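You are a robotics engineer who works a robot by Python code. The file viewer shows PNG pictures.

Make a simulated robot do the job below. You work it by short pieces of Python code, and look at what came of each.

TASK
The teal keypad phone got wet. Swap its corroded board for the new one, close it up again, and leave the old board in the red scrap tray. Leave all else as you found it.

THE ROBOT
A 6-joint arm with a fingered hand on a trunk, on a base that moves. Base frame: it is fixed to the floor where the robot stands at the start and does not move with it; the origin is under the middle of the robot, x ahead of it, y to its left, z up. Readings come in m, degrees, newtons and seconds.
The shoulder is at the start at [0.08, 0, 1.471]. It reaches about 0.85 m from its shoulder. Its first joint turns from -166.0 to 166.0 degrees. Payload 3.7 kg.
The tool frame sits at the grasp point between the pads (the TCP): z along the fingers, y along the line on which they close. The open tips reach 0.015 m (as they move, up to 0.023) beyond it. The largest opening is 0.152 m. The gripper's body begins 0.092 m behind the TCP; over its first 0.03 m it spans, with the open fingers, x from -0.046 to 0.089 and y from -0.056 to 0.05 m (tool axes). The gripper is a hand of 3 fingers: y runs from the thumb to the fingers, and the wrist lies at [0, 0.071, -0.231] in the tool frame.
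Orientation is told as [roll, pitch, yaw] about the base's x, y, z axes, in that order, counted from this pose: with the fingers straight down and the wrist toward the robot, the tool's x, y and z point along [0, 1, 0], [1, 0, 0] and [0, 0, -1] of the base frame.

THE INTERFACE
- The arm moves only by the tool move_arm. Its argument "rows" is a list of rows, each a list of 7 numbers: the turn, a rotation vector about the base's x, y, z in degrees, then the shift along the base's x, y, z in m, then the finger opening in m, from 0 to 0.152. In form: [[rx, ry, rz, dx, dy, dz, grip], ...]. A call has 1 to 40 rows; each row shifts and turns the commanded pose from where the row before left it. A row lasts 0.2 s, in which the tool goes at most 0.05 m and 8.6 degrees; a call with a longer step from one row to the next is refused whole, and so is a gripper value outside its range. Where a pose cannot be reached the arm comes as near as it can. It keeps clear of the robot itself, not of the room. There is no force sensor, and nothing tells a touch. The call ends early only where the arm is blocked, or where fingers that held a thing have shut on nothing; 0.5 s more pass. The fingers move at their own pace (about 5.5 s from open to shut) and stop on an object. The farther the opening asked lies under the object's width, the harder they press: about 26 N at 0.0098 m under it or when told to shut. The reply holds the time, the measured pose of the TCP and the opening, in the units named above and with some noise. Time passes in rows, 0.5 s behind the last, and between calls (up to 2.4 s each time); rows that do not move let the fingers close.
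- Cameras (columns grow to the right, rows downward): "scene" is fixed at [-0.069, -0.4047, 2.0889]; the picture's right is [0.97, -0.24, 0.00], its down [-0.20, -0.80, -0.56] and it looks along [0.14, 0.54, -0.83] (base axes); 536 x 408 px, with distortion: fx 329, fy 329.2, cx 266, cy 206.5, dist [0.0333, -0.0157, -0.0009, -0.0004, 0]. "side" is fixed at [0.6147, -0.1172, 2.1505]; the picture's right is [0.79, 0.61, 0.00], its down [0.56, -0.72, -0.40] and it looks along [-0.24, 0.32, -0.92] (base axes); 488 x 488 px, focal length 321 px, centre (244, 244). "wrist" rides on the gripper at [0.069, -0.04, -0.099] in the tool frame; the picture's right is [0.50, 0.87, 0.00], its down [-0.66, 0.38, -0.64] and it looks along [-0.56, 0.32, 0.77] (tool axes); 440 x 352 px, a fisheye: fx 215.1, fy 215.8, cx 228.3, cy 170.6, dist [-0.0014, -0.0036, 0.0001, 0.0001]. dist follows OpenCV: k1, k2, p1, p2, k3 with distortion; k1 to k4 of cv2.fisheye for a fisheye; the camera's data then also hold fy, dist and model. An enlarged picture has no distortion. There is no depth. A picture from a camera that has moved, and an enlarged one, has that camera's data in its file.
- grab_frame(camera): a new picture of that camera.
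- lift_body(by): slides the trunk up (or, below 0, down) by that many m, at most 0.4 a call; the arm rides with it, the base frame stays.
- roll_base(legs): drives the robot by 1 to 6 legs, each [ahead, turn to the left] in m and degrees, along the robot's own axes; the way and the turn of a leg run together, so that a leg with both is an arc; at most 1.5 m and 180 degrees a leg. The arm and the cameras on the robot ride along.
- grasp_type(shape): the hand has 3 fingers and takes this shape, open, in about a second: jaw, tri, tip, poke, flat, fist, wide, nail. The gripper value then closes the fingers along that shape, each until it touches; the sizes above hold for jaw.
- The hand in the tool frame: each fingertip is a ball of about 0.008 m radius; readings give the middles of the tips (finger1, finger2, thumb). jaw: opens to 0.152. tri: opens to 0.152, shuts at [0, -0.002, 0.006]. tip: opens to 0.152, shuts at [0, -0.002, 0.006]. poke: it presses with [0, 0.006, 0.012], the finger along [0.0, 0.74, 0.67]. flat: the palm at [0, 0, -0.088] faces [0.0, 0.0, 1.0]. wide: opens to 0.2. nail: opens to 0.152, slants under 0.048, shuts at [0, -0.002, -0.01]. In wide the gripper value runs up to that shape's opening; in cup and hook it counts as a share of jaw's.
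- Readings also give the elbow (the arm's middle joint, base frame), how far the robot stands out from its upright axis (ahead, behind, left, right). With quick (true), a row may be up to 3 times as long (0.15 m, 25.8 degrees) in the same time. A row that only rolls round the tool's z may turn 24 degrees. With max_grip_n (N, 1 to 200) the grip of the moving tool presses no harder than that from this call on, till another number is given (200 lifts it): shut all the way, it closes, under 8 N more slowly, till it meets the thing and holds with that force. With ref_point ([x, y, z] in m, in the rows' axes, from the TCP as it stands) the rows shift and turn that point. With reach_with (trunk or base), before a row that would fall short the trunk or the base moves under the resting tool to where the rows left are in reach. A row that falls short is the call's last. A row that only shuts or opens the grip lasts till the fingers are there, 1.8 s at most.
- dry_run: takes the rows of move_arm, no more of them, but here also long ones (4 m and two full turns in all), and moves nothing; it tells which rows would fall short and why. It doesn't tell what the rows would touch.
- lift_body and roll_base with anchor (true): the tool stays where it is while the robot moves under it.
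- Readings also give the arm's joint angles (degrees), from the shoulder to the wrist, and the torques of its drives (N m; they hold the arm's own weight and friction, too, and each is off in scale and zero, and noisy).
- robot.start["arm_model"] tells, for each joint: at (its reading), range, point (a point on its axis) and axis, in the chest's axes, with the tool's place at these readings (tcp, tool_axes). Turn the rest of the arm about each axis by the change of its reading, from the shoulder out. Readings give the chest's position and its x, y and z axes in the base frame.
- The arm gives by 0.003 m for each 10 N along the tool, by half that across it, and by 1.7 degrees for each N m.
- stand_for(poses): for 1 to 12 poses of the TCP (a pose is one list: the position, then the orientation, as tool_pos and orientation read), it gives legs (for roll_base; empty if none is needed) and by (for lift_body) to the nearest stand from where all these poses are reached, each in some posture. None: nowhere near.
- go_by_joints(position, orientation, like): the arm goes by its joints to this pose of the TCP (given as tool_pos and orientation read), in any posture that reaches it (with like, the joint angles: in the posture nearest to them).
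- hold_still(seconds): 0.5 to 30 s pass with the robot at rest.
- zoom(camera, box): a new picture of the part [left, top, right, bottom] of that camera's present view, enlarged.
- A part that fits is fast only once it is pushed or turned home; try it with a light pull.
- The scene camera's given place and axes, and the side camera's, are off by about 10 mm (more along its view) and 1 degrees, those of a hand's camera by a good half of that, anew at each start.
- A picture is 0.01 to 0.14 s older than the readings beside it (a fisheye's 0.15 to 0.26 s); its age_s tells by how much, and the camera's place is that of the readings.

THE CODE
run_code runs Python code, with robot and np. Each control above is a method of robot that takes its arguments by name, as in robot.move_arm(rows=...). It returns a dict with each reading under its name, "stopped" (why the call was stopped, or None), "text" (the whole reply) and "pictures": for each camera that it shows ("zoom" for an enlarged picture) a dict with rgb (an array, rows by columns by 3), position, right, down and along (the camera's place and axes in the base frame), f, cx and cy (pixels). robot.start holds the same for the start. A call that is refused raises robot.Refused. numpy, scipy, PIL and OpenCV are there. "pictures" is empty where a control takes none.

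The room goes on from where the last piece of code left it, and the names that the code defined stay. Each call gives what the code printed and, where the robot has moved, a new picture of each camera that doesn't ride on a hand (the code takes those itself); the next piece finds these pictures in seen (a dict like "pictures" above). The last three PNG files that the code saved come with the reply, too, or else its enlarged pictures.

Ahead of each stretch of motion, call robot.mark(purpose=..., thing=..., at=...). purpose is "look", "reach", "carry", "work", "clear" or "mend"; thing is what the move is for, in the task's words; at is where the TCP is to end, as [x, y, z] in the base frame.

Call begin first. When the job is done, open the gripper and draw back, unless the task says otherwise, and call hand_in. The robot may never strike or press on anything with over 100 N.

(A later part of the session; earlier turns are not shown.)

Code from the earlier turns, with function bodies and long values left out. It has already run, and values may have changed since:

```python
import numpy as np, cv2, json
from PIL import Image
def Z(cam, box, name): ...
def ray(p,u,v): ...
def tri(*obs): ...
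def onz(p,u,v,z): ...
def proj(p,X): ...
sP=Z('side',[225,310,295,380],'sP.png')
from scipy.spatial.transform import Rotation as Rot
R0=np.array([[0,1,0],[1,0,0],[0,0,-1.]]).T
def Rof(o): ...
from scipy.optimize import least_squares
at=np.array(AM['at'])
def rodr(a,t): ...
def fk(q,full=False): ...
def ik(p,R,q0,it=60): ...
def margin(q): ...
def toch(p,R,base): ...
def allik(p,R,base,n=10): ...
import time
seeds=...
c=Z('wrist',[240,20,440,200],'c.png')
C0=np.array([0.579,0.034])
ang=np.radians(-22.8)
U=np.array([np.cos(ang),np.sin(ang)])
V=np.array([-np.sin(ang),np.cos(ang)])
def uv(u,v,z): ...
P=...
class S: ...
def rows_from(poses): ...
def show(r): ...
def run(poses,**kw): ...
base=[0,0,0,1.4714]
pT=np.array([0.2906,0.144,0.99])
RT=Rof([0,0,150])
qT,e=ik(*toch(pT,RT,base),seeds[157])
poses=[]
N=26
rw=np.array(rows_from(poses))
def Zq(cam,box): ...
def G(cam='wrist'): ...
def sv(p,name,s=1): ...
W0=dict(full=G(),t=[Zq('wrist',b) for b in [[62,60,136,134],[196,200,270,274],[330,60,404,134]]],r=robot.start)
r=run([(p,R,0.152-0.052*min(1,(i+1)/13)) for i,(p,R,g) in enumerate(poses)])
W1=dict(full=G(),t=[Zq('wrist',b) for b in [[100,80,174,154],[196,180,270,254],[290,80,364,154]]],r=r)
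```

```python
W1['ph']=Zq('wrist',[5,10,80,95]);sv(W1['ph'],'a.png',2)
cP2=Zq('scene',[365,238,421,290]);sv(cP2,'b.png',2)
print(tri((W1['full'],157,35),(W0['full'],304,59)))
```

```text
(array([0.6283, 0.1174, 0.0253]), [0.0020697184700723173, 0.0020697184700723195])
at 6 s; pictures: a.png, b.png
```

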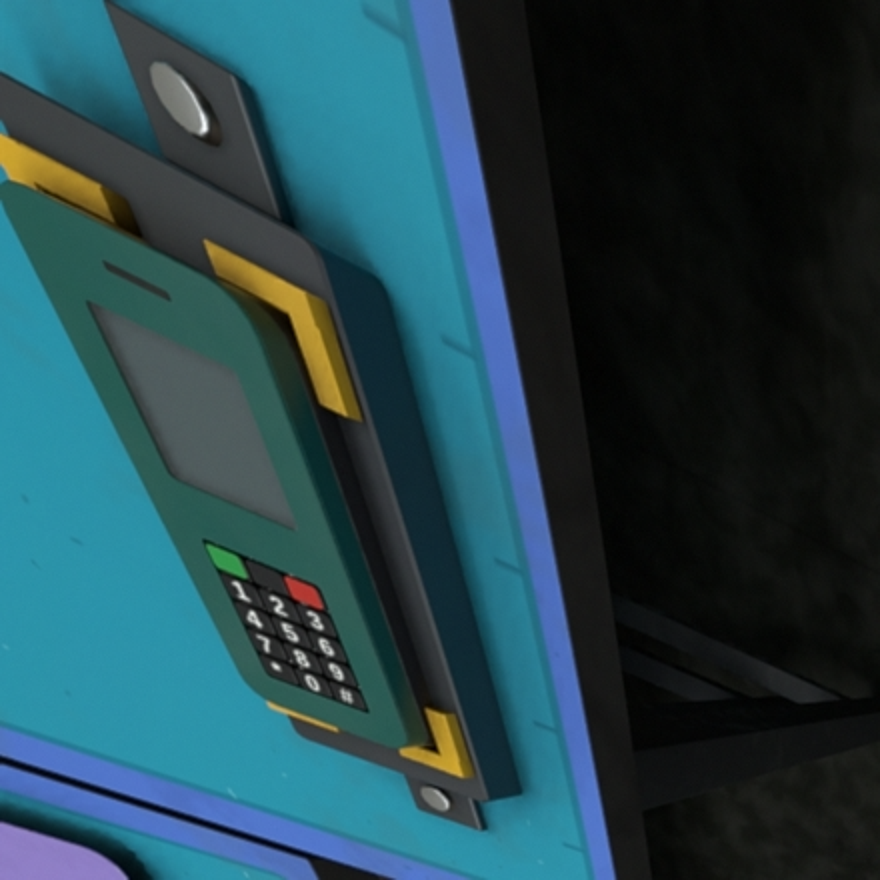

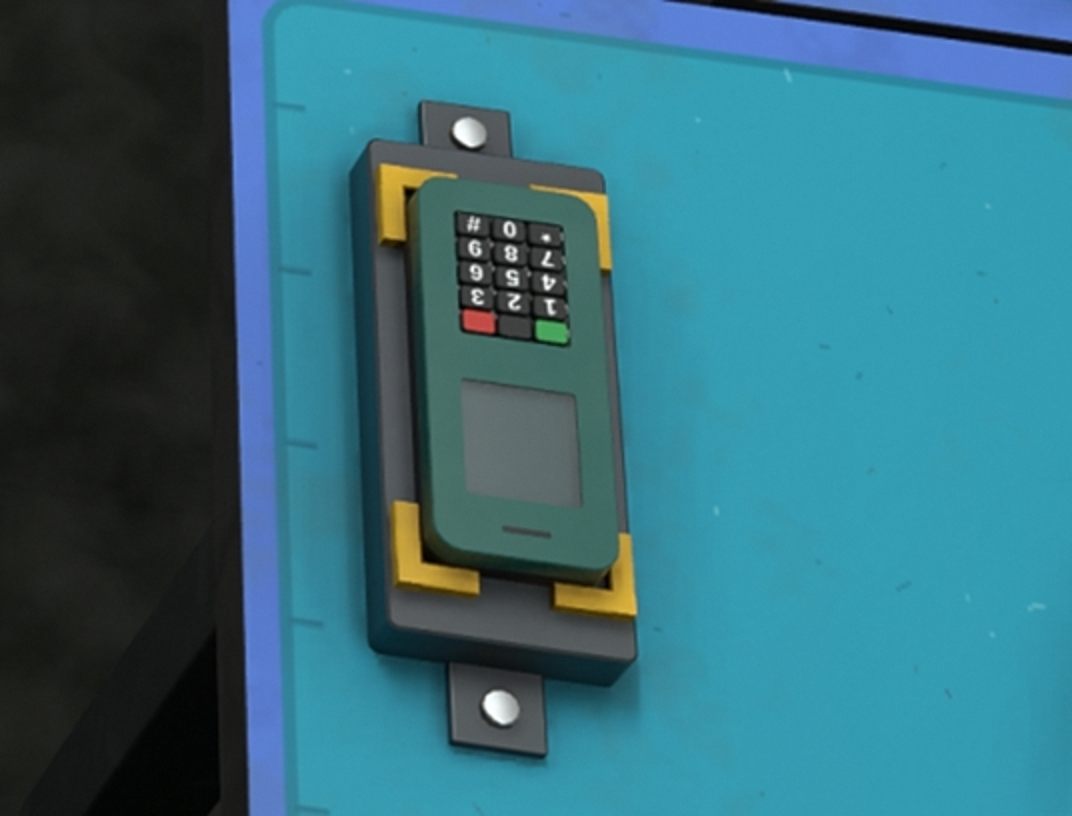

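```python
r=robot.roll_base(legs=[[0.26,-15]]);show(r);S.last=r
W2=dict(full=G(),r=r)
def boxfor(full,X,half=37):
    u,v=proj(full,X);u=int(np.clip(round(u),half,440-half));v=int(np.clip(round(v),half,352-half))
    return [u-half,v-half,u+half,v+half]
W2['ph']=Zq('wrist',boxfor(W2['full'],[0.579,0.034,0.81],70))
sv(W2['full'],'a.png',2);sv(W2['ph'],'b.png',2)
```

```text
stopped None
clock 8.2
tool_pos [0.5827, 0.033, 0.9892]
orientation [0.0, -0.1, 135.4]
grip_width 0.0997
fingertips [[0.0498, 0.0292, 0.0056], [-0.0499, 0.0282, 0.0058], [0.0005, -0.0577, 0.0062]]
joint angles [-50.3, -8.0, 0.0, 126.1, -41.1, -105.4, -115.6]
joint torques [-0.03, 3.21, -0.99, 3.72, -0.58, 0.18, -0.12]
robot x, y, heading [0.2623, -0.0358, -14.6]
chest position [0.2658, -0.0344, 1.4699]
at 8 s; pictures: scene, side, a.png, b.png
```

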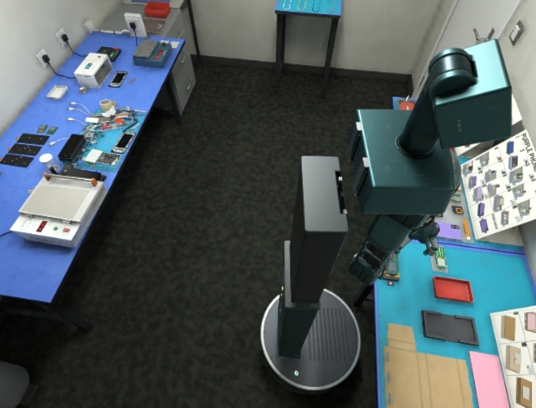

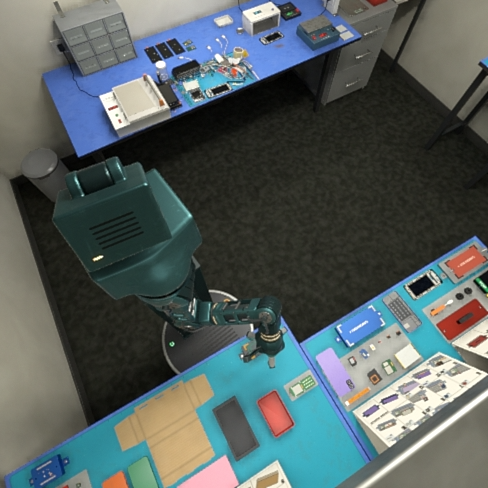

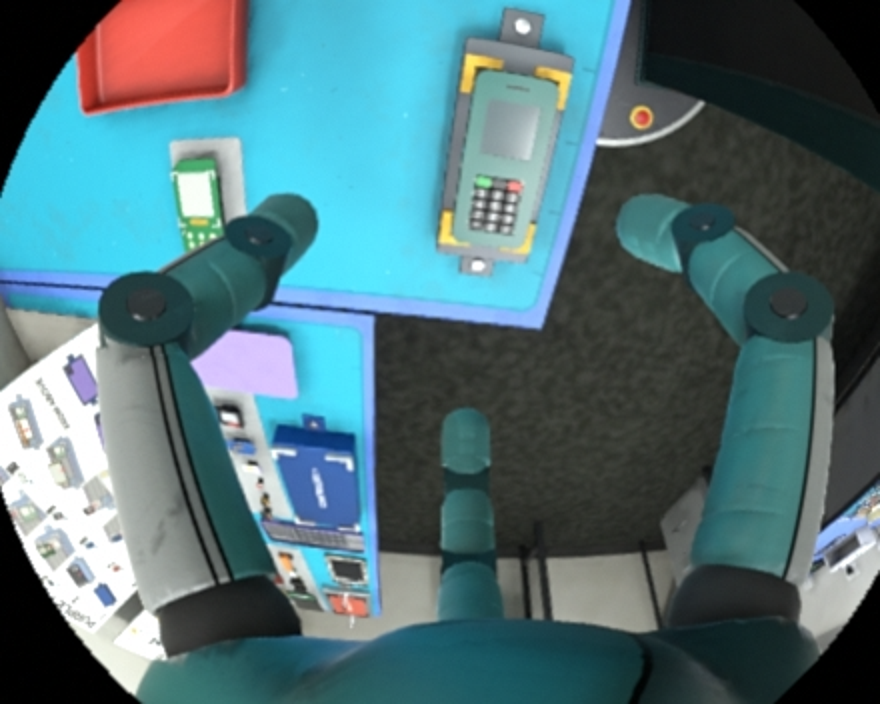

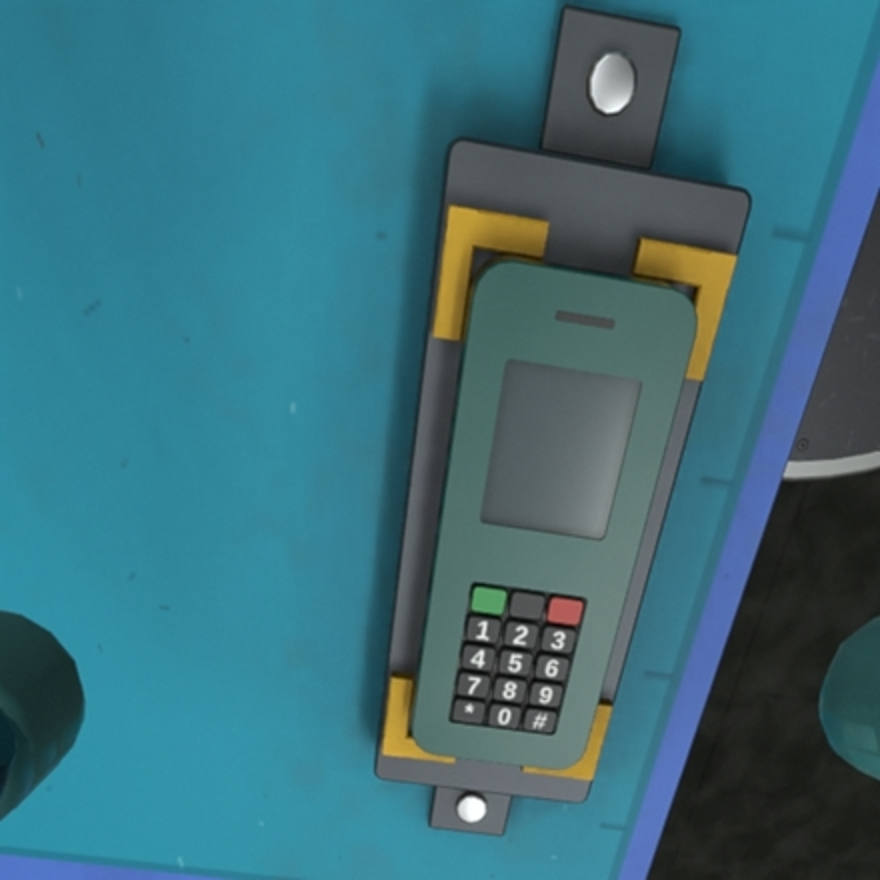

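```python
def station(r,region=[40,0,400,260],step=64,half=37):
    W=dict(full=G(),r=r,t=[])
    l,t,rr,b=region
    us=np.linspace(l+half,rr-half,max(1,int(np.ceil((rr-l-2*half)/step))+1));vs=np.linspace(t+half,b-half,max(1,int(np.ceil((b-t-2*half)/step))+1))
    for v in vs:
        for u in us:
            W['t'].append(Zq('wrist',[int(u-half),int(v-half),int(u+half),int(v+half)]))
    return W
t0=time.time()
W2b=station(r,[30,0,320,170]);W2b['ph']=W2['ph'];W2=W2b;print(len(W2['t']),time.time()-t0)
r=robot.lift_body(by=-0.07);show(r);S.last=r
W3=station(r,[20,0,340,220]);print(len(W3['t']),time.time()-t0)
W3['ph']=Zq('wrist',boxfor(W3['full'],[0.579,0.034,0.81],90))
sv(W3['full'],'a.png',2);sv(W3['ph'],'b.png',2)
```

```text
15 8.879905462265015
stopped None
clock 9.6
tool_pos [0.5821, 0.0341, 0.9212]
orientation [-0.1, 0.0, 135.4]
grip_width 0.0997
fingertips [[0.0498, 0.0292, 0.0056], [-0.0499, 0.0282, 0.0058], [0.0005, -0.0577, 0.0062]]
joint angles [-50.3, -7.9, 0.0, 126.3, -41.1, -105.6, -115.7]
joint torques [-0.43, 2.62, -0.89, 3.51, -0.56, 0.27, -0.05]
robot x, y, heading [0.2622, -0.0358, -14.6]
chest position [0.2629, -0.0331, 1.4003]
20 21.436808109283447
at 10 s; pictures: scene, side, a.png, b.png
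```

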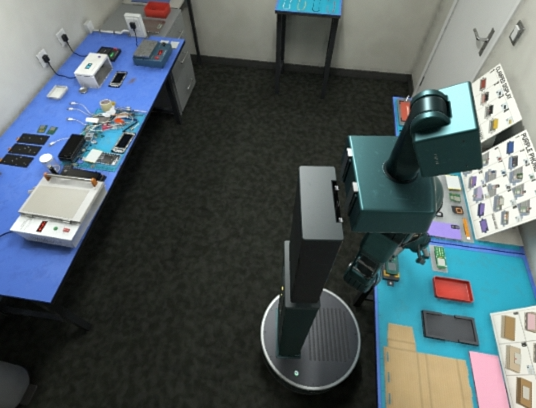

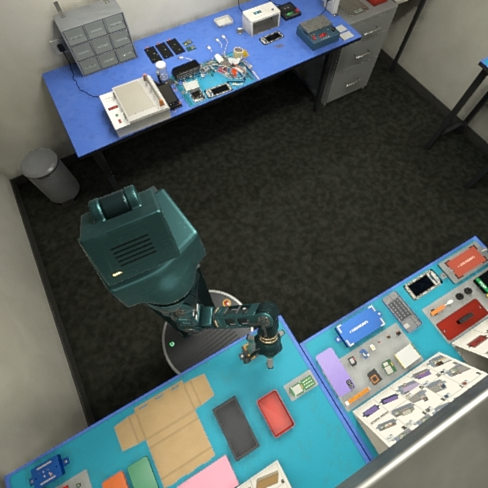

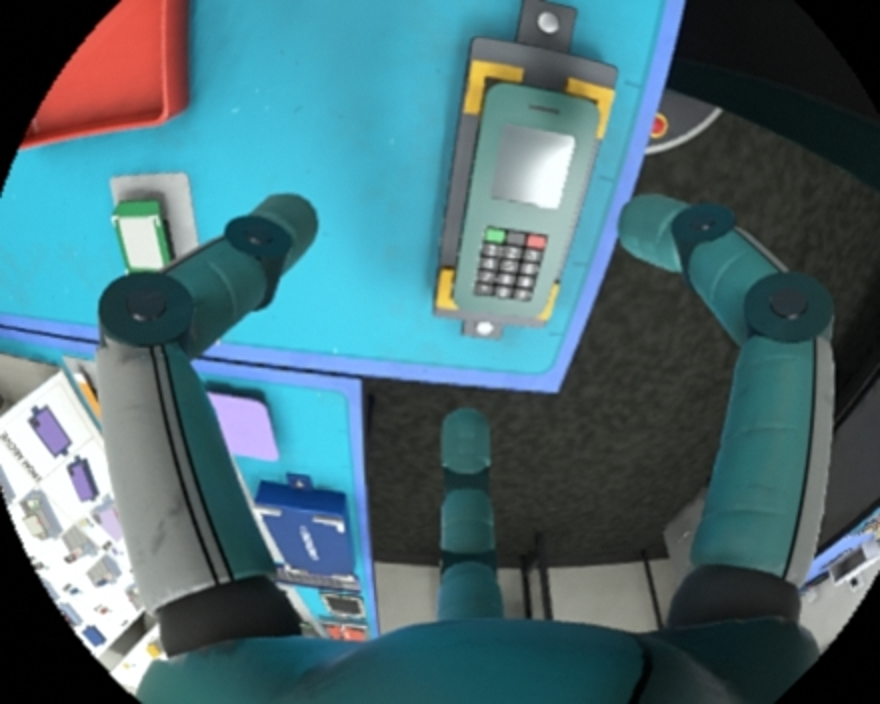

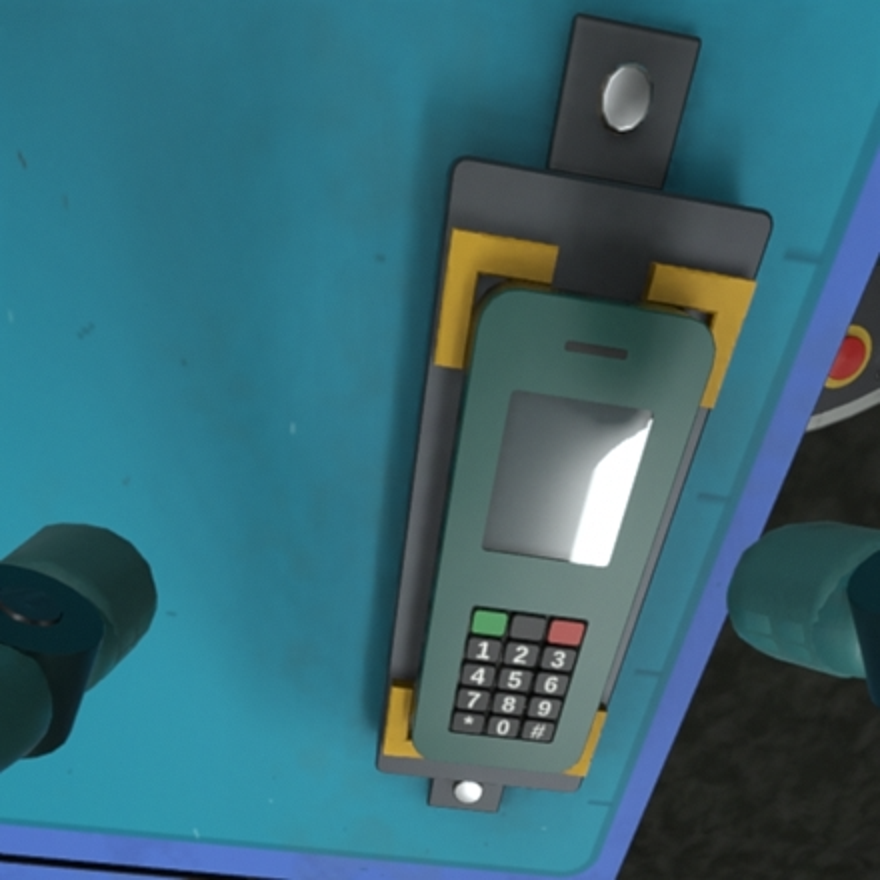

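```python
CAMT=np.array([0.069,-0.04,-0.099])
def camR(p): return np.array([p['right'],p['down'],p['along']],float).T
def orth(R): u,s,vt=np.linalg.svd(R);return u@vt
for W in [W0,W1,W2,W3]:
    Rt=Rof(W['r']['orientation']);print(Rt.T@(W['full']['position']-W['r']['tool_pos']),(Rt.T@camR(W['full'])).T.ravel())
RCT=orth(np.mean([Rof(W['r']['orientation']).T@camR(W['full']) for W in [W0,W1,W2,W3]],0))
CAMT=np.mean([Rof(W['r']['orientation']).T@(W['full']['position']-W['r']['tool_pos']) for W in [W0,W1,W2,W3]],0)
ST={'W0':W0,'W1':W1,'W2':W2,'W3':W3}
def bearing(p,u,v):
    o,d=ray(p,u,v);b=np.linalg.solve(camR(p),d);return b/np.linalg.norm(b)
OBS=[]  # (station, name, bearing in camera axes, sigma rad)
def add(st,p,s,sig=0.8,**pts):
    for n,(u,v) in pts.items(): OBS.append((st,n,bearing(p,u/s,v/s),sig/p['f']))
add('W1',W1['ph'],2,bm=(176,100),bp=(433,799),green=(226,561),red=(305,592),k5=(291,633),k0=(314,684),spk=(137,281),sTL=(89,301),sTR=(239,371),sBR=(295,529),sBL=(169,473))
add('W2',W2['ph'],2,0.5,bm=(612,83),bp=(472,808),green=(488,600),red=(565,611),k5=(515,664),k0=(504,717),spk=(585,320),sTL=(508,359),sTR=(642,380),sBR=(604,540),sBL=(480,521),sp1=(292.5,408),sp2=(381,235),sp3=(179,861))
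add('W3',W3['ph'],2,0.5,bm=(626,98),bp=(468,792),green=(489,623),red=(566,632),k5=(514,680),k0=(503,727),spk=(596,351),sTL=(513,391),sTR=(654,409),sBR=(607,567),sBL=(483,548),sp1=(292.5,428),sp2=(380,258),sp3=(196,832))
add('side',sP,1,bp=(367,173),bm=(118,322),red=(254.5,215.5),green=(271.5,246),spk=(175,284),k5=(286,217),k0=(307,206))
add('scene',cP2,2,bp=(469,132),bm=(500,707),red=(478,321),green=(552,331),spk=(526,532),k5=(512,278),k0=(510,229),sTL=(582,507),sTR=(467,493),sBR=(461,379),sBL=(577,394),sp1=(716,511))
FX={'side':sP,'scene':cP2}
TOBS=[] # (tool point, bearing, sigma m)
class CAL: pass
def stpose(W):
    if 'pose' in W: return W['pose']
    R=orth(camR(W['full'])@RCT.T);return W['full']['position']-R@CAMT,R
def bundle(verbose=True):
    sts=sorted({o[0] for o in OBS});nms=sorted({o[1] for o in OBS})
    def cams(x):
        mt=CAMT+x[:3];mR=Rot.from_rotvec(x[3:6]).as_matrix()@RCT;Cs={};Ts={}
        for i,s in enumerate(sts):
            d=x[6+6*i:12+6*i];dR=Rot.from_rotvec(d[3:]).as_matrix()
            if s in FX: Cs[s]=(FX[s]['position']+d[:3],dR@orth(camR(FX[s])))
            else:
                p,R=stpose(ST[s]);p=p+d[:3];R=dR@R;Ts[s]=(p,R);Cs[s]=(p+R@mt,R@mR)
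        return mt,mR,Cs,Ts
    n0=6+6*len(sts);x0=np.zeros(n0);_,_,Cs,_=cams(x0);X0=[]
    for n in nms:
        A=np.diag([0,0,1e-4]);b=np.array([0,0,0.8e-4])
        for s,m,bb,sg in OBS:
            if m==n: o,R=Cs[s];d=R@bb;M=np.eye(3)-np.outer(d,d);A=A+M;b=b+M@o
        X0.append(np.linalg.solve(A,b))
    x0=np.r_[x0,np.ravel(X0)]
    si=[o[0] for o in OBS];ni=[nms.index(o[1]) for o in OBS];B=np.array([o[2] for o in OBS]);SG=np.array([o[3] for o in OBS])
    def res(x):
        mt,mR,Cs,_=cams(x);X=x[n0:].reshape(-1,3)
        O=np.array([Cs[s][0] for s in si]);Rr=np.array([Cs[s][1] for s in si])
        d=np.einsum('nji,nj->ni',Rr,X[ni]-O);d/=np.linalg.norm(d,axis=1)[:,None]
        out=[((d-B)/SG[:,None]).ravel(),x[:3]/0.004,x[3:6]/np.radians(0.45)]
        for i,s in enumerate(sts):
            dd=x[6+6*i:12+6*i]
            out.append(dd/(np.r_[[0.01]*3,[np.radians(0.8)]*3] if s in FX else np.r_[[ST[s].get('sig',0.0005)]*3,[np.radians(0.06)]*3]))
        for tp,bb,sg in TOBS:
            v=mR.T@(tp-mt);out.append((v-bb*(v@bb))/sg)
        return np.concatenate(out)
    sol=least_squares(res,x0,x_scale=0.001,loss='soft_l1',f_scale=2.)
    x=sol.x;cov=np.linalg.pinv(sol.jac.T@sol.jac);sd=np.sqrt(np.diag(cov))
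    CAL.mt,CAL.mR,CAL.C,CAL.T=cams(x);CAL.X=dict(zip(nms,x[n0:].reshape(-1,3)))
    e=np.linalg.norm(res(x)[:3*len(OBS)].reshape(-1,3),axis=1)
    print('mount mm',x[:3]*1e3,'sd',sd[:3]*1e3,'deg',np.degrees(x[3:6]),'sd',np.degrees(sd[3:6]),'rms',np.sqrt((e**2).mean()))
    print('bad',[(OBS[i][0],OBS[i][1],round(e[i],1)) for i in np.where(e>3)[0]])
    if verbose:
        for i,s in enumerate(sts):print(s,np.round(x[6+6*i:9+6*i]*1e3,1),np.round(np.degrees(x[9+6*i:12+6*i]),2))
        for i,n in enumerate(nms):print(n,CAL.X[n],np.round(sd[n0+3*i:n0+3*i+3]*1e3,1))
bundle()
```

```text
[ 0.0692 -0.0389 -0.0997] [ 0.5009  0.8655 -0.0008 -0.663   0.3831 -0.6431 -0.5563  0.3228  0.7658]
[ 0.0681 -0.0385 -0.0999] [ 0.5017  0.865  -0.0009 -0.6624  0.3836 -0.6434 -0.5562  0.3235  0.7655]
[ 0.0686 -0.0386 -0.1004] [ 0.4995  0.8663  0.0008 -0.6614  0.382  -0.6453 -0.5595  0.3219  0.7639]
[ 0.068  -0.0395 -0.0991] [ 0.4989  0.8667  0.     -0.6633  0.382  -0.6434 -0.5576  0.321   0.7656]
mount mm [ 0.1239 -1.4943 -0.6766] sd [3.5936 3.5873 3.7922] deg [-0.1092 -0.0049  0.0968] sd [0.208  0.3106 0.2189] rms 0.48533012508175627
bad []
W1 [ 0.  -0.   0.1] [-0.   -0.01 -0.  ]
W2 [-0.1  0.3  0.3] [0.02 0.   0.01]
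W3 [ 0.1 -0.3 -0.4] [-0.01  0.   -0.01]
scene [-1.9  2.8 -4.5] [0.24 0.03 0.43]
side [-7.4  0.9 -0.2] [0.   0.71 0.16]
bm [ 0.5237 -0.043   0.8268] [3.7 3.7 4.3]
bp [0.5867 0.1086 0.8277] [4.1 4.2 4.3]
green [0.5682 0.0395 0.8545] [3.9 3.9 4.2]
k0 [0.5705 0.0692 0.8543] [4.  4.  4.2]
k5 [0.5652 0.0566 0.8536] [3.9 4.  4.2]
red [0.551  0.0468 0.8539] [3.9 3.9 4.2]
sBL [0.5661 0.0218 0.8547] [3.8 3.9 4.2]
sBR [0.5399 0.0332 0.8538] [3.8 3.9 4.2]
sTL [ 0.554  -0.0067  0.8538] [3.7 3.8 4.2]
sTR [0.5277 0.0039 0.853 ] [3.8 3.8 4.2]
sp1 [ 0.6047 -0.0048  0.8199] [3.9 4.  4.7]
sp2 [ 0.5747 -0.0314  0.8236] [ 3.9  4.  20.7]
sp3 [0.6827 0.1069 0.8215] [4.5 4.6 5.2]
spk [ 0.5377 -0.0093  0.8534] [3.7 3.8 4.2]
at 10 s; pictures: none, as the robot has not moved
```

```python
CAMT=np.array([0.069,-0.0398,-0.0994]);a_=np.array([-0.5572,0.3217,0.7655]);a_/=np.linalg.norm(a_);r_=np.array([0.5,0.8660,0]);RCT=orth(np.array([r_,np.cross(a_,r_),a_]).T)
def projc(p,Xc):
    Xc=np.asarray(Xc);return np.stack([p['f']*Xc[...,0]/Xc[...,2]+p['cx'],p['f']*Xc[...,1]/Xc[...,2]+p['cy']],-1)
def sphere_outline(c,rad):
    d=np.linalg.norm(c);n=c/d;e1=np.cross(n,[0,1,0]);e1/=np.linalg.norm(e1);e2=np.cross(n,e1);t=np.linspace(0,2*np.pi,40)
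    return n+np.tan(np.arcsin(rad/d))*(np.outer(np.cos(t),e1)+np.outer(np.sin(t),e2))
def tipsat(g):
    r=g/2+0.008;return np.array([[.866*r,r/2,.006],[-.866*r,r/2,.006],[0,-r,.006]])
def drawtips(p,tips,mt,mR,s=2):
    im=cv2.resize(p['rgb'],None,fx=s,fy=s,interpolation=cv2.INTER_CUBIC);im=np.clip(im*1.5,0,255).astype(np.uint8)
    for t in tips:
        c=mR.T@(t-mt)
        for q in projc(p,sphere_outline(c,0.008)): cv2.circle(im,(int(q[0]*s),int(q[1]*s)),1,(255,0,0),-1)
        q=projc(p,c);cv2.circle(im,(int(q[0]*s),int(q[1]*s)),3,(255,255,0),-1)
    return im
sv(drawtips(W1['t'][1],tipsat(0.1),CAMT,RCT),'a.png');sv(drawtips(W1['t'][2],tipsat(0.1),CAMT,RCT),'b.png');sv(np.hstack([drawtips(W1['t'][0],tipsat(0.1),CAMT,RCT,1)]+[drawtips(t,tipsat(0.152),CAMT,RCT,1) for t in W0['t']]),'c.png')
```

```text
at 10 s; pictures: a.png, b.png, c.png
```

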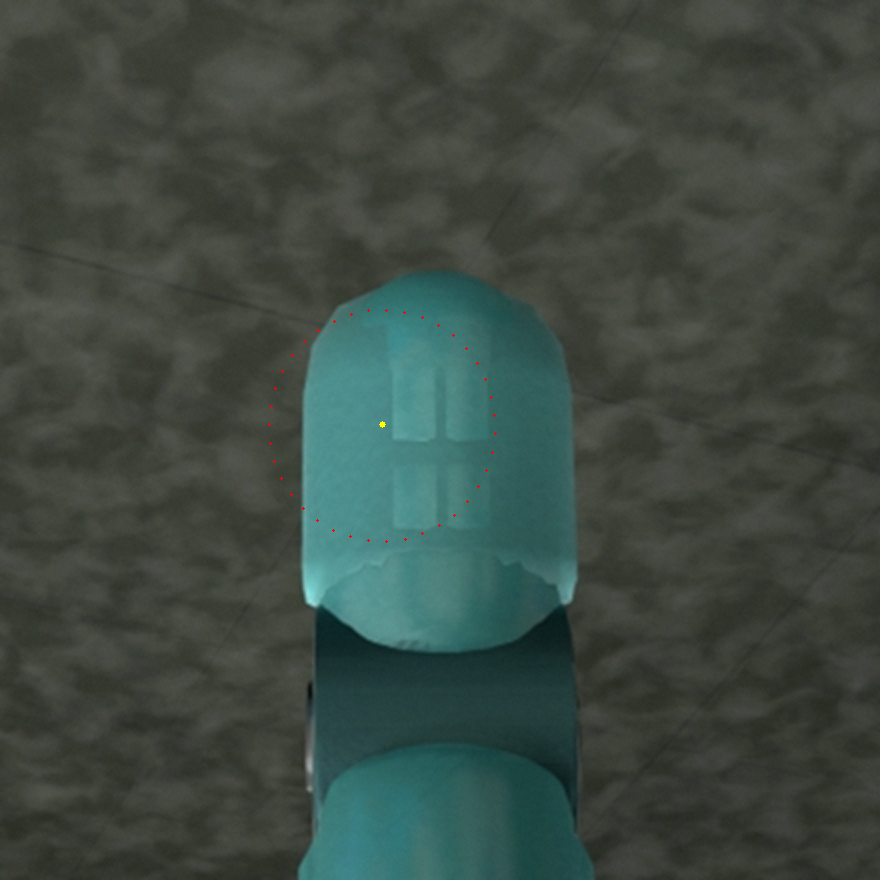

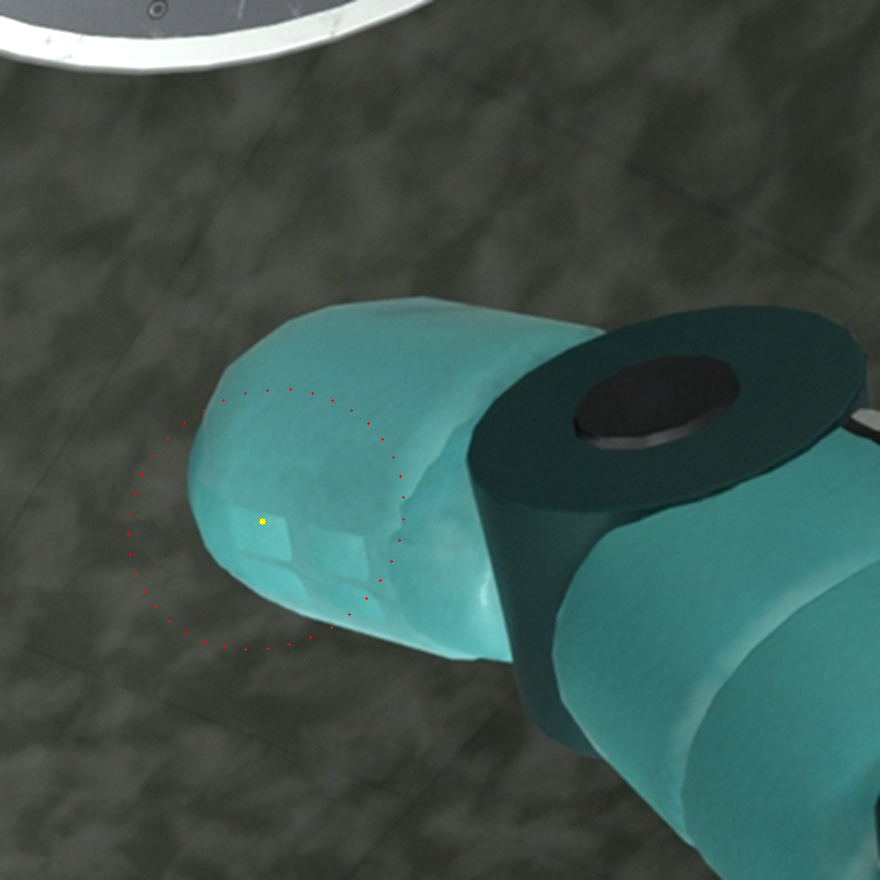

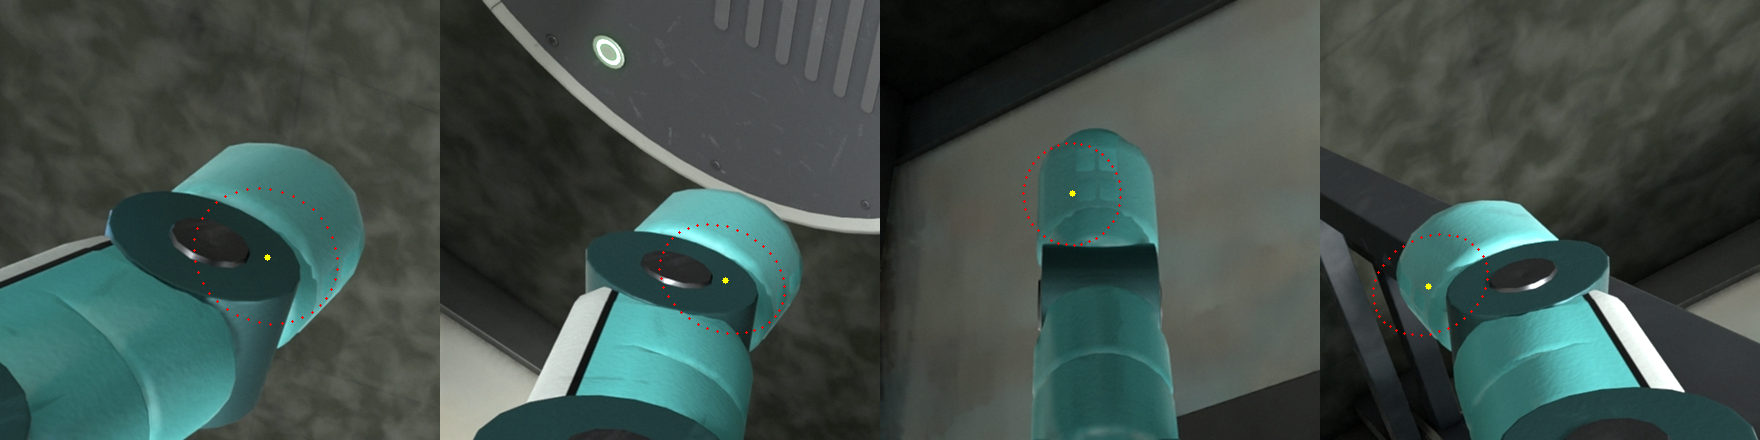

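```python
TOBS[:]=[(tipsat(0.1)[1],bearing(W1['t'][1],219,193.5),0.0004),(tipsat(0.1)[0],bearing(W1['t'][2],162,237),0.0006),(tipsat(0.152)[1],bearing(W0['t'][1],218,180),0.0004),
 (tipsat(0.152)[0],bearing(W0['t'][2],140,263),0.0015),(tipsat(0.1)[2],bearing(W1['t'][0],285,230),0.0015),(tipsat(0.152)[2],bearing(W0['t'][0],295,255),0.0015)]
bundle()
def campose(W):
    for k,v in ST.items():
        if v is W and k in CAL.C: return CAL.C[k]
    p,R=stpose(W);return p+R@CAL.mt,R@CAL.mR
def tilesof(W): return W['t']+[W[k] for k in ['ph'] if k in W]
def sample(W,Xc,gain=True):
    sh=Xc.shape[:2];f=W['full'];r=np.hypot(Xc[...,0],Xc[...,1]);th=np.arctan2(r,Xc[...,2]);k=f['dist'];td=th*(1+k[0]*th**2+k[1]*th**4+k[2]*th**6+k[3]*th**8)
    out=cv2.remap(f['rgb'],(f['f']*td*Xc[...,0]/r+f['cx']-.5).astype(np.float32),(f['fy']*td*Xc[...,1]/r+f['cy']-.5).astype(np.float32),cv2.INTER_CUBIC).astype(float)*0.6
    best=np.zeros(sh)
    for p in tilesof(W):
        q=projc(p,Xc)-0.5;h,w=p['rgb'].shape[:2]
        m=np.minimum(np.minimum(q[...,0],w-1-q[...,0]),np.minimum(q[...,1],h-1-q[...,1]))
        sc=np.where((m>1)&(Xc[...,2]>0),p['f']+m*0.01,0);k=sc>best
        if k.any():
            im=cv2.remap(p['rgb'],q[...,0].astype(np.float32),q[...,1].astype(np.float32),cv2.INTER_CUBIC);out[k]=im[k];best[k]=sc[k]
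    return np.clip(out,0,255).astype(np.uint8)
def ortho(W,z,ur,vr,s=8,grid=True,gam=0.75,cam=None):
    # picture: u to the right, v up, mm; s px per mm
    o,R=cam or campose(W)
    us=ur[0]+(np.arange(int((ur[1]-ur[0])*s))+.5)/s;vs=vr[1]-(np.arange(int((vr[1]-vr[0])*s))+.5)/s
    uu,vv=np.meshgrid(us/1e3,vs/1e3);X=np.dstack([C0[0]+uu*U[0]+vv*V[0],C0[1]+uu*U[1]+vv*V[1],np.full(uu.shape,z)])
    im=sample(W,(X-o)@R);im=(255*(im/255.)**gam).astype(np.uint8)
    if grid:
        for u in range(int(np.ceil(ur[0]/10))*10,int(ur[1])+1,10):
            x=int((u-ur[0])*s);cv2.putText(im,str(u),(x+2,12),0,0.4,(255,255,255),1)
            for v in range(int(np.ceil(vr[0]/10))*10,int(vr[1])+1,10):
                y=int((vr[1]-v)*s);cv2.drawMarker(im,(x,y),(255,0,255),0,5,1);cv2.putText(im,str(v),(0,y-2),0,0.4,(255,255,255),1)
    return im
def setframe(c,a):
    global C0,U,V,ANG
    C0=np.array(c[:2]);ANG=a;t=np.radians(a);U=np.array([np.cos(t),np.sin(t)]);V=np.array([-np.sin(t),np.cos(t)])
def touv(X): X=np.asarray(X);return np.array([(X[:2]-C0)@U*1e3,(X[:2]-C0)@V*1e3,X[2]*1e3])
d=CAL.X['bp']-CAL.X['bm'];setframe((CAL.X['bp']+CAL.X['bm'])/2,np.degrees(np.arctan2(d[1],d[0]))-90);print(C0,ANG,np.linalg.norm(d))
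zt=np.mean([CAL.X[k][2] for k in ['sTL','sTR','sBL','sBR','spk']]);print(zt)
sv(np.hstack([ortho(W,zt,(-40,40),(-70,70),7) for W in [W2,W3]]),'a.png')
```

```text
mount mm [-4.1704 -1.559  -0.5235] sd [0.7596 0.6693 0.8558] deg [-0.0536 -0.075   0.21  ] sd [0.2011 0.2671 0.1372] rms 0.4874145599606731
bad []
W1 [ 0.1 -0.   0.1] [-0.   -0.01  0.  ]
W2 [-0.2  0.3  0.3] [0.02 0.   0.01]
W3 [ 0.1 -0.3 -0.5] [-0.01  0.   -0.  ]
scene [-1.7  4.4 -3.9] [ 0.32 -0.04  0.34]
side [-6.5  1.6  1.6] [0.1  0.6  0.05]
bm [ 0.527  -0.0399  0.826 ] [0.7 0.9 1.7]
bp [0.5905 0.112  0.8271] [0.7 1.3 1.4]
green [0.5717 0.0427 0.8539] [0.6 1.  1.5]
k0 [0.5741 0.0725 0.8537] [0.6 1.1 1.4]
k5 [0.5687 0.0599 0.853 ] [0.6 1.1 1.4]
red [0.5545 0.0501 0.8533] [0.6 1.  1.4]
sBL [0.5696 0.025  0.8541] [0.6 1.  1.6]
sBR [0.5434 0.0365 0.8532] [0.6 1.  1.4]
sTL [ 0.5574 -0.0036  0.8532] [0.6 0.9 1.6]
sTR [0.5311 0.0071 0.8524] [0.7 0.9 1.5]
sp1 [ 0.6083 -0.0018  0.8192] [0.9 1.1 2.4]
sp2 [ 0.5782 -0.0284  0.8226] [ 1.3  1.5 20.3]
sp3 [0.6866 0.11   0.8211] [1.7 2.3 3.2]
spk [ 0.5411 -0.0062  0.8527] [0.6 0.9 1.5]
[0.5588 0.0361] -22.67300104602583 0.16458562772519958
0.8531094708436996
at 10 s; pictures: a.png
```

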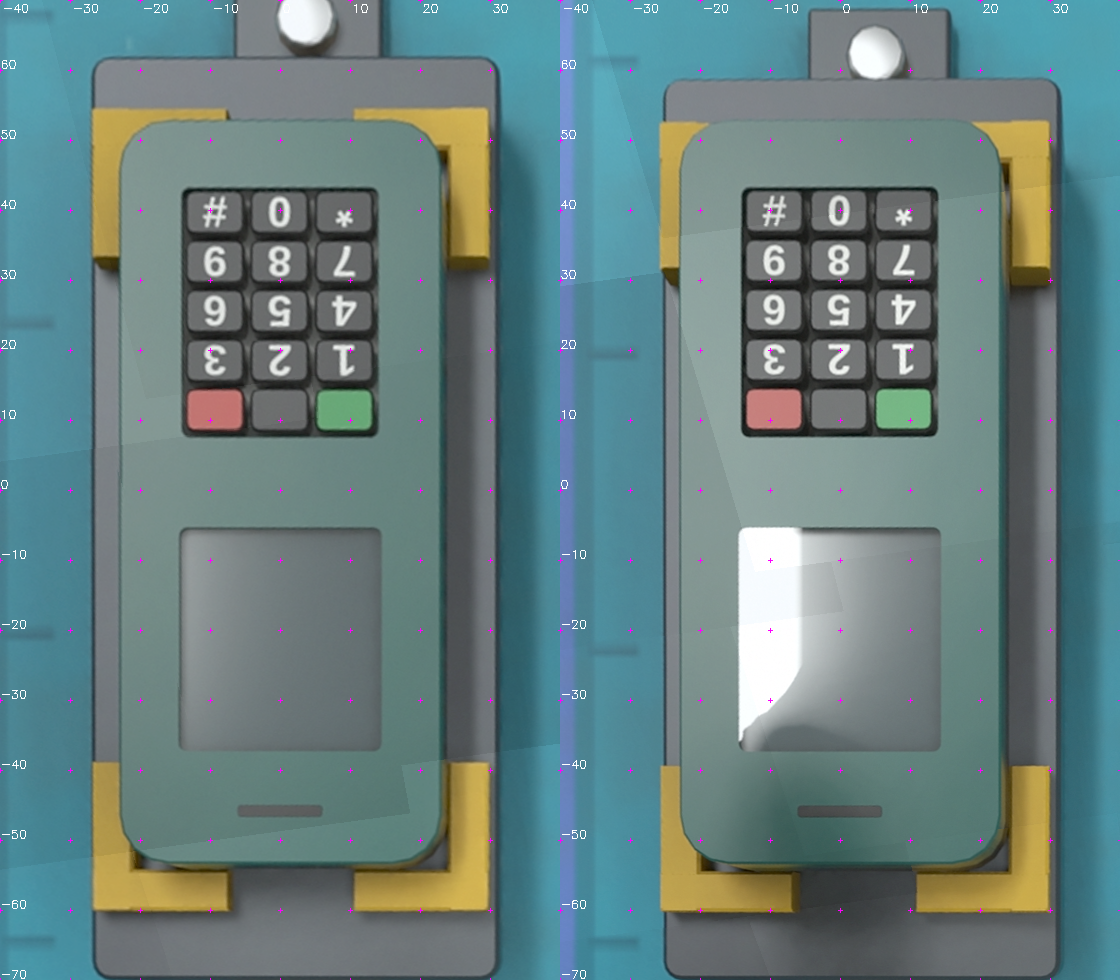

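```python
from scipy.spatial.transform import Slerp
from scipy.ndimage import gaussian_filter1d
def P(u,v,z): return np.r_[C0+u*1e-3*U+v*1e-3*V,z*1e-3]
def RY(d=0): return Rof([0,0,ANG+180+d])
def path(wps,R=None,g=None,n=None,step=0.02,rnd=0.008,rspan=(0,1),gspan=(0,1)):
    pts=np.array([S.p]+list(wps));L=np.r_[0,np.cumsum(np.linalg.norm(np.diff(pts,axis=0),axis=1))]
    R=S.R if R is None else R;g=S.g if g is None else g
    ang=np.degrees(Rot.from_matrix(R@S.R.T).magnitude())
    if n is None:n=int(max(2,np.ceil(1.35*L[-1]/step),np.ceil(1.5*ang/7.5/(rspan[1]-rspan[0]))))
    M=400;ss=np.linspace(0,1,M);D=np.array([np.interp(ss*L[-1],L,pts[:,k]) for k in range(3)]).T
    if len(pts)>2 and rnd>0:
        E=np.vstack([2*D[0]-D[:0:-1],D,2*D[-1]-D[-2::-1]]);D=gaussian_filter1d(E,rnd/L[-1]*M,axis=0)[M-1:2*M-1]
    sl=Slerp([0,1],Rot.from_matrix([S.R,R]));out=[]
    for i in range(1,n+1):
        t=i/n;s=0.3*t+0.7*(3*t*t-2*t**3)
        fr=lambda sp:float(np.clip((s-sp[0])/(sp[1]-sp[0]),0,1))
        out.append((np.array([np.interp(s,ss,D[:,k]) for k in range(3)]),sl(fr(rspan)).as_matrix(),S.g+(g-S.g)*fr(gspan)))
    out[-1]=(pts[-1],R,g);return out
def true_pose(W=None):
    p,R=stpose(W or dict(full=G()));return touv(p),np.degrees(Rot.from_matrix(R@RY().T).as_rotvec())
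S.p,S.R=stpose(W3);S.R=Rof([0,0,135.4]);print(S.p,true_pose(W3))
robot.mark(purpose='reach',thing='teal keypad phone front cover',at=P(-10.3,0,856).tolist())
r=run(path([P(-10.3,0,880)],RY(),0.086,n=6))
W4=station(r,[60,10,370,270]);ST['W4']=W4;print(true_pose(W4),touv(r['tool_pos']))
sv(W4['full'],'a.png',2)
sv(np.hstack([ortho(W,zt,(-40,40),(-70,70),7) for W in [W3,W4]]),'b.png')
```

```text
[0.5827 0.035  0.9209] (array([ 22.5264,   8.2408, 920.9226]), array([  0.085 ,  -0.0579, -21.9978]))
stopped None
clock 11.2
tool_pos [0.5482, 0.0388, 0.8803]
orientation [0.3, -0.1, 157.5]
grip_width 0.0858
fingertips [[0.0452, 0.0262, 0.0064], [-0.0453, 0.0261, 0.0061], [-0.0004, -0.0502, 0.0058]]
joint angles [-54.7, -18.4, 0.0, 125.8, -34.8, -87.2, -122.0]
joint torques [-0.05, 0.75, -0.89, 4.19, -0.59, 0.31, -0.1]
robot x, y, heading [0.2622, -0.0358, -14.6]
chest position [0.263, -0.0333, 1.4003]
cmd [0.5493 0.04   0.88  ] err mm [-1.0649 -1.2251  0.3   ]
(array([-11.9883,  -2.1486, 880.6801]), array([-0.117 ,  0.2281,  0.0715])) [-10.8103  -1.5409 880.3   ]
at 11 s; pictures: scene, side, a.png, b.png
```

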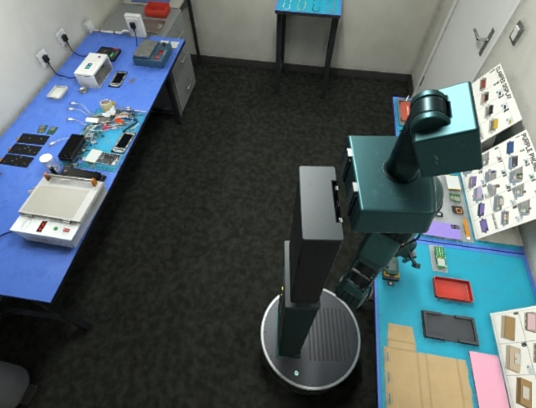

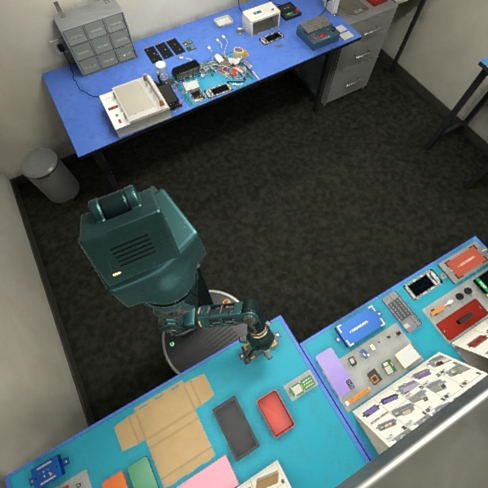

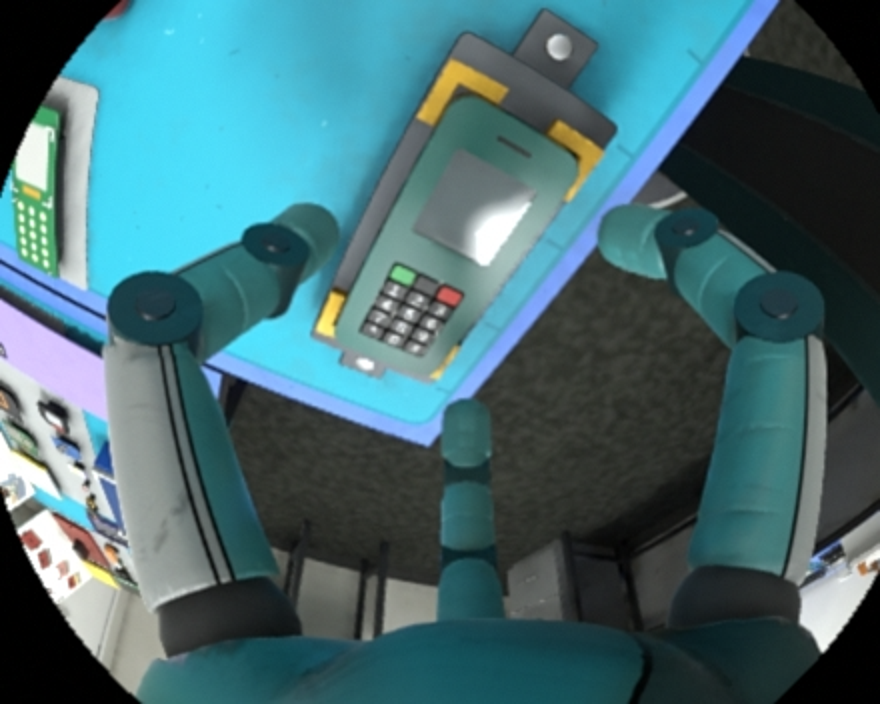

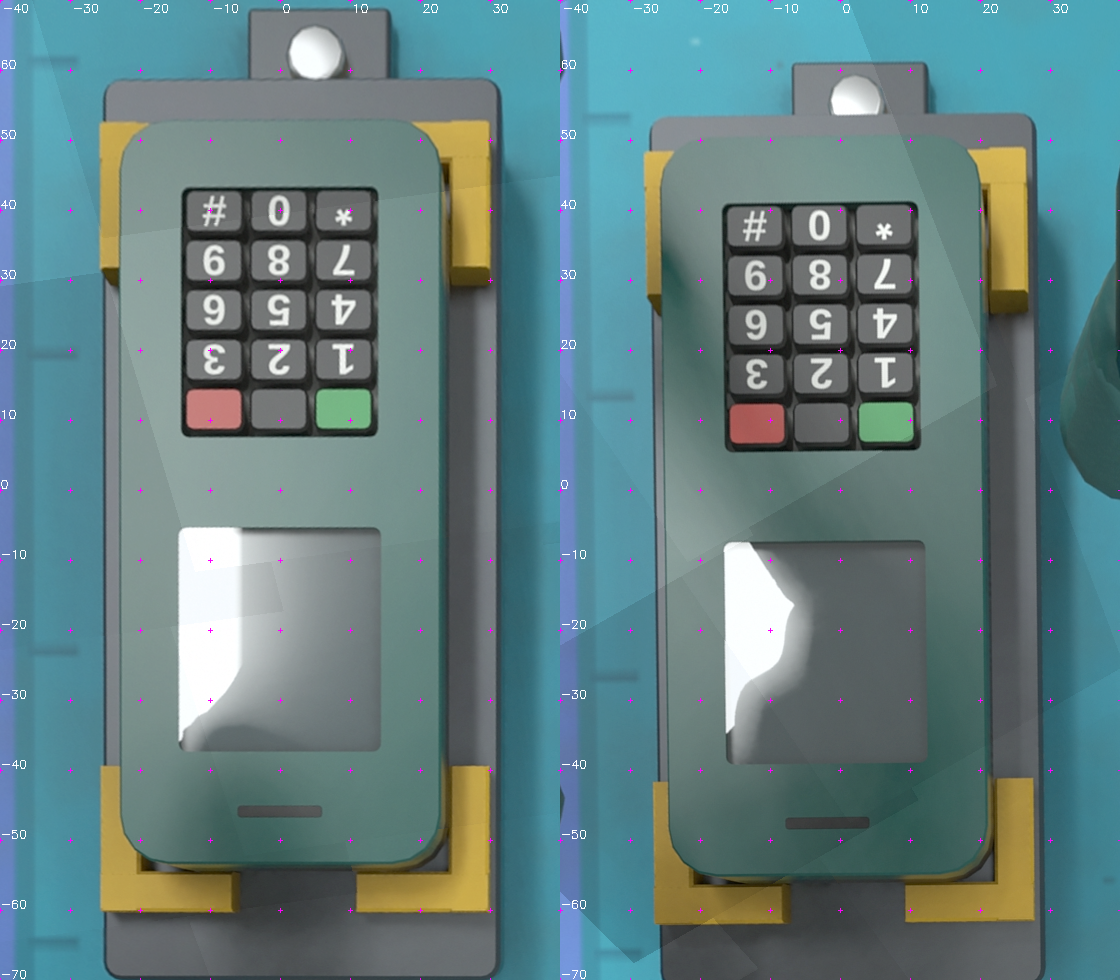

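```python
W4a=W4
W4=station(r,[60,10,370,270]);ST['W4']=W4;print(true_pose(W4),true_pose(W4a))
print([t['position'] for t in W4a['t'][::6]],[t['position'] for t in W4['t'][::6]])
sv(np.hstack([ortho(W,zt,(-40,40),(-70,70),7) for W in [W4a,W4]]),'b.png')
rr=robot.dry_run(rows=[[0,0,0,0,0,0,0.086]]);print({k:v for k,v in rr.items() if k!='pictures'})
for W in [W0,W1,W2,W3,W4]:
    r_=W['r'];x,R=fk(np.array(r_['joint angles']));Rb=np.array(r_['chest axes']).T
    print(Rb@x+r_['chest position'],r_['tool_pos'],stpose(W)[0],Rot.from_matrix(Rb@R@R0.T).as_euler('xyz',degrees=True),r_['orientation'],Rot.from_matrix(stpose(W)[1]@R0.T).as_euler('xyz',degrees=True))
```

```text
(array([-11.9883,  -2.1486, 880.6801]), array([-0.117 ,  0.2281,  0.0715])) (array([-11.9883,  -2.1486, 880.6801]), array([-0.117 ,  0.2281,  0.0715]))
[array([ 0.5575, -0.0401,  0.9802]), array([ 0.5575, -0.0401,  0.9802]), array([ 0.5575, -0.0401,  0.9802]), array([ 0.5575, -0.0401,  0.9802])] [array([ 0.5575, -0.0401,  0.9802]), array([ 0.5575, -0.0401,  0.9802]), array([ 0.5575, -0.0401,  0.9802]), array([ 0.5575, -0.0401,  0.9802])]
{'stopped': None, 'text': 'every row is in reach\nfingertips at the last pose, as now bent (base frame): [[0.507, 0.007, 0.873], [0.542, 0.09, 0.873], [0.595, 0.019, 0.873]]', 'every row is in reach': '', 'fingertips at the last pose, as now bent (base frame)': [[0.507, 0.007, 0.873], [0.542, 0.09, 0.873], [0.595, 0.019, 0.873]]}
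[0.33   0.0131 0.7988] [0.3284, 0.0127, 0.7984] [0.3294 0.013  0.7987] [-0.0108 -0.0714 -0.0035] [0.0, 0.0, 0.0] [ 0.0428 -0.0316  0.0611]
[0.291  0.1456 0.9899] [0.2913, 0.1456, 0.9897] [0.2904 0.147  0.9902] [  0.0234  -0.0588 150.0788] [0.0, -0.1, 150.0] [  0.0236  -0.1469 150.1157]
[0.5833 0.0329 0.9885] [0.5827, 0.033, 0.9892] [0.5823 0.0343 0.9904] [  0.043   -0.0664 135.4012] [0.0, -0.1, 135.4] [ -0.1523  -0.1334 135.369 ]
[0.5813 0.0343 0.9205] [0.5821, 0.0341, 0.9212] [0.5827 0.035  0.9209] [ -0.0834  -0.0264 135.344 ] [-0.1, 0.0, 135.4] [ -0.1022   0.001  135.3292]
[0.5468 0.0387 0.8795] [0.5482, 0.0388, 0.8803] [0.5469 0.0387 0.8807] [  0.1591  -0.1832 157.4105] [0.3, -0.1, 157.5] [  0.1958  -0.1655 157.3982]
at 11 s; pictures: scene, side, b.png
```

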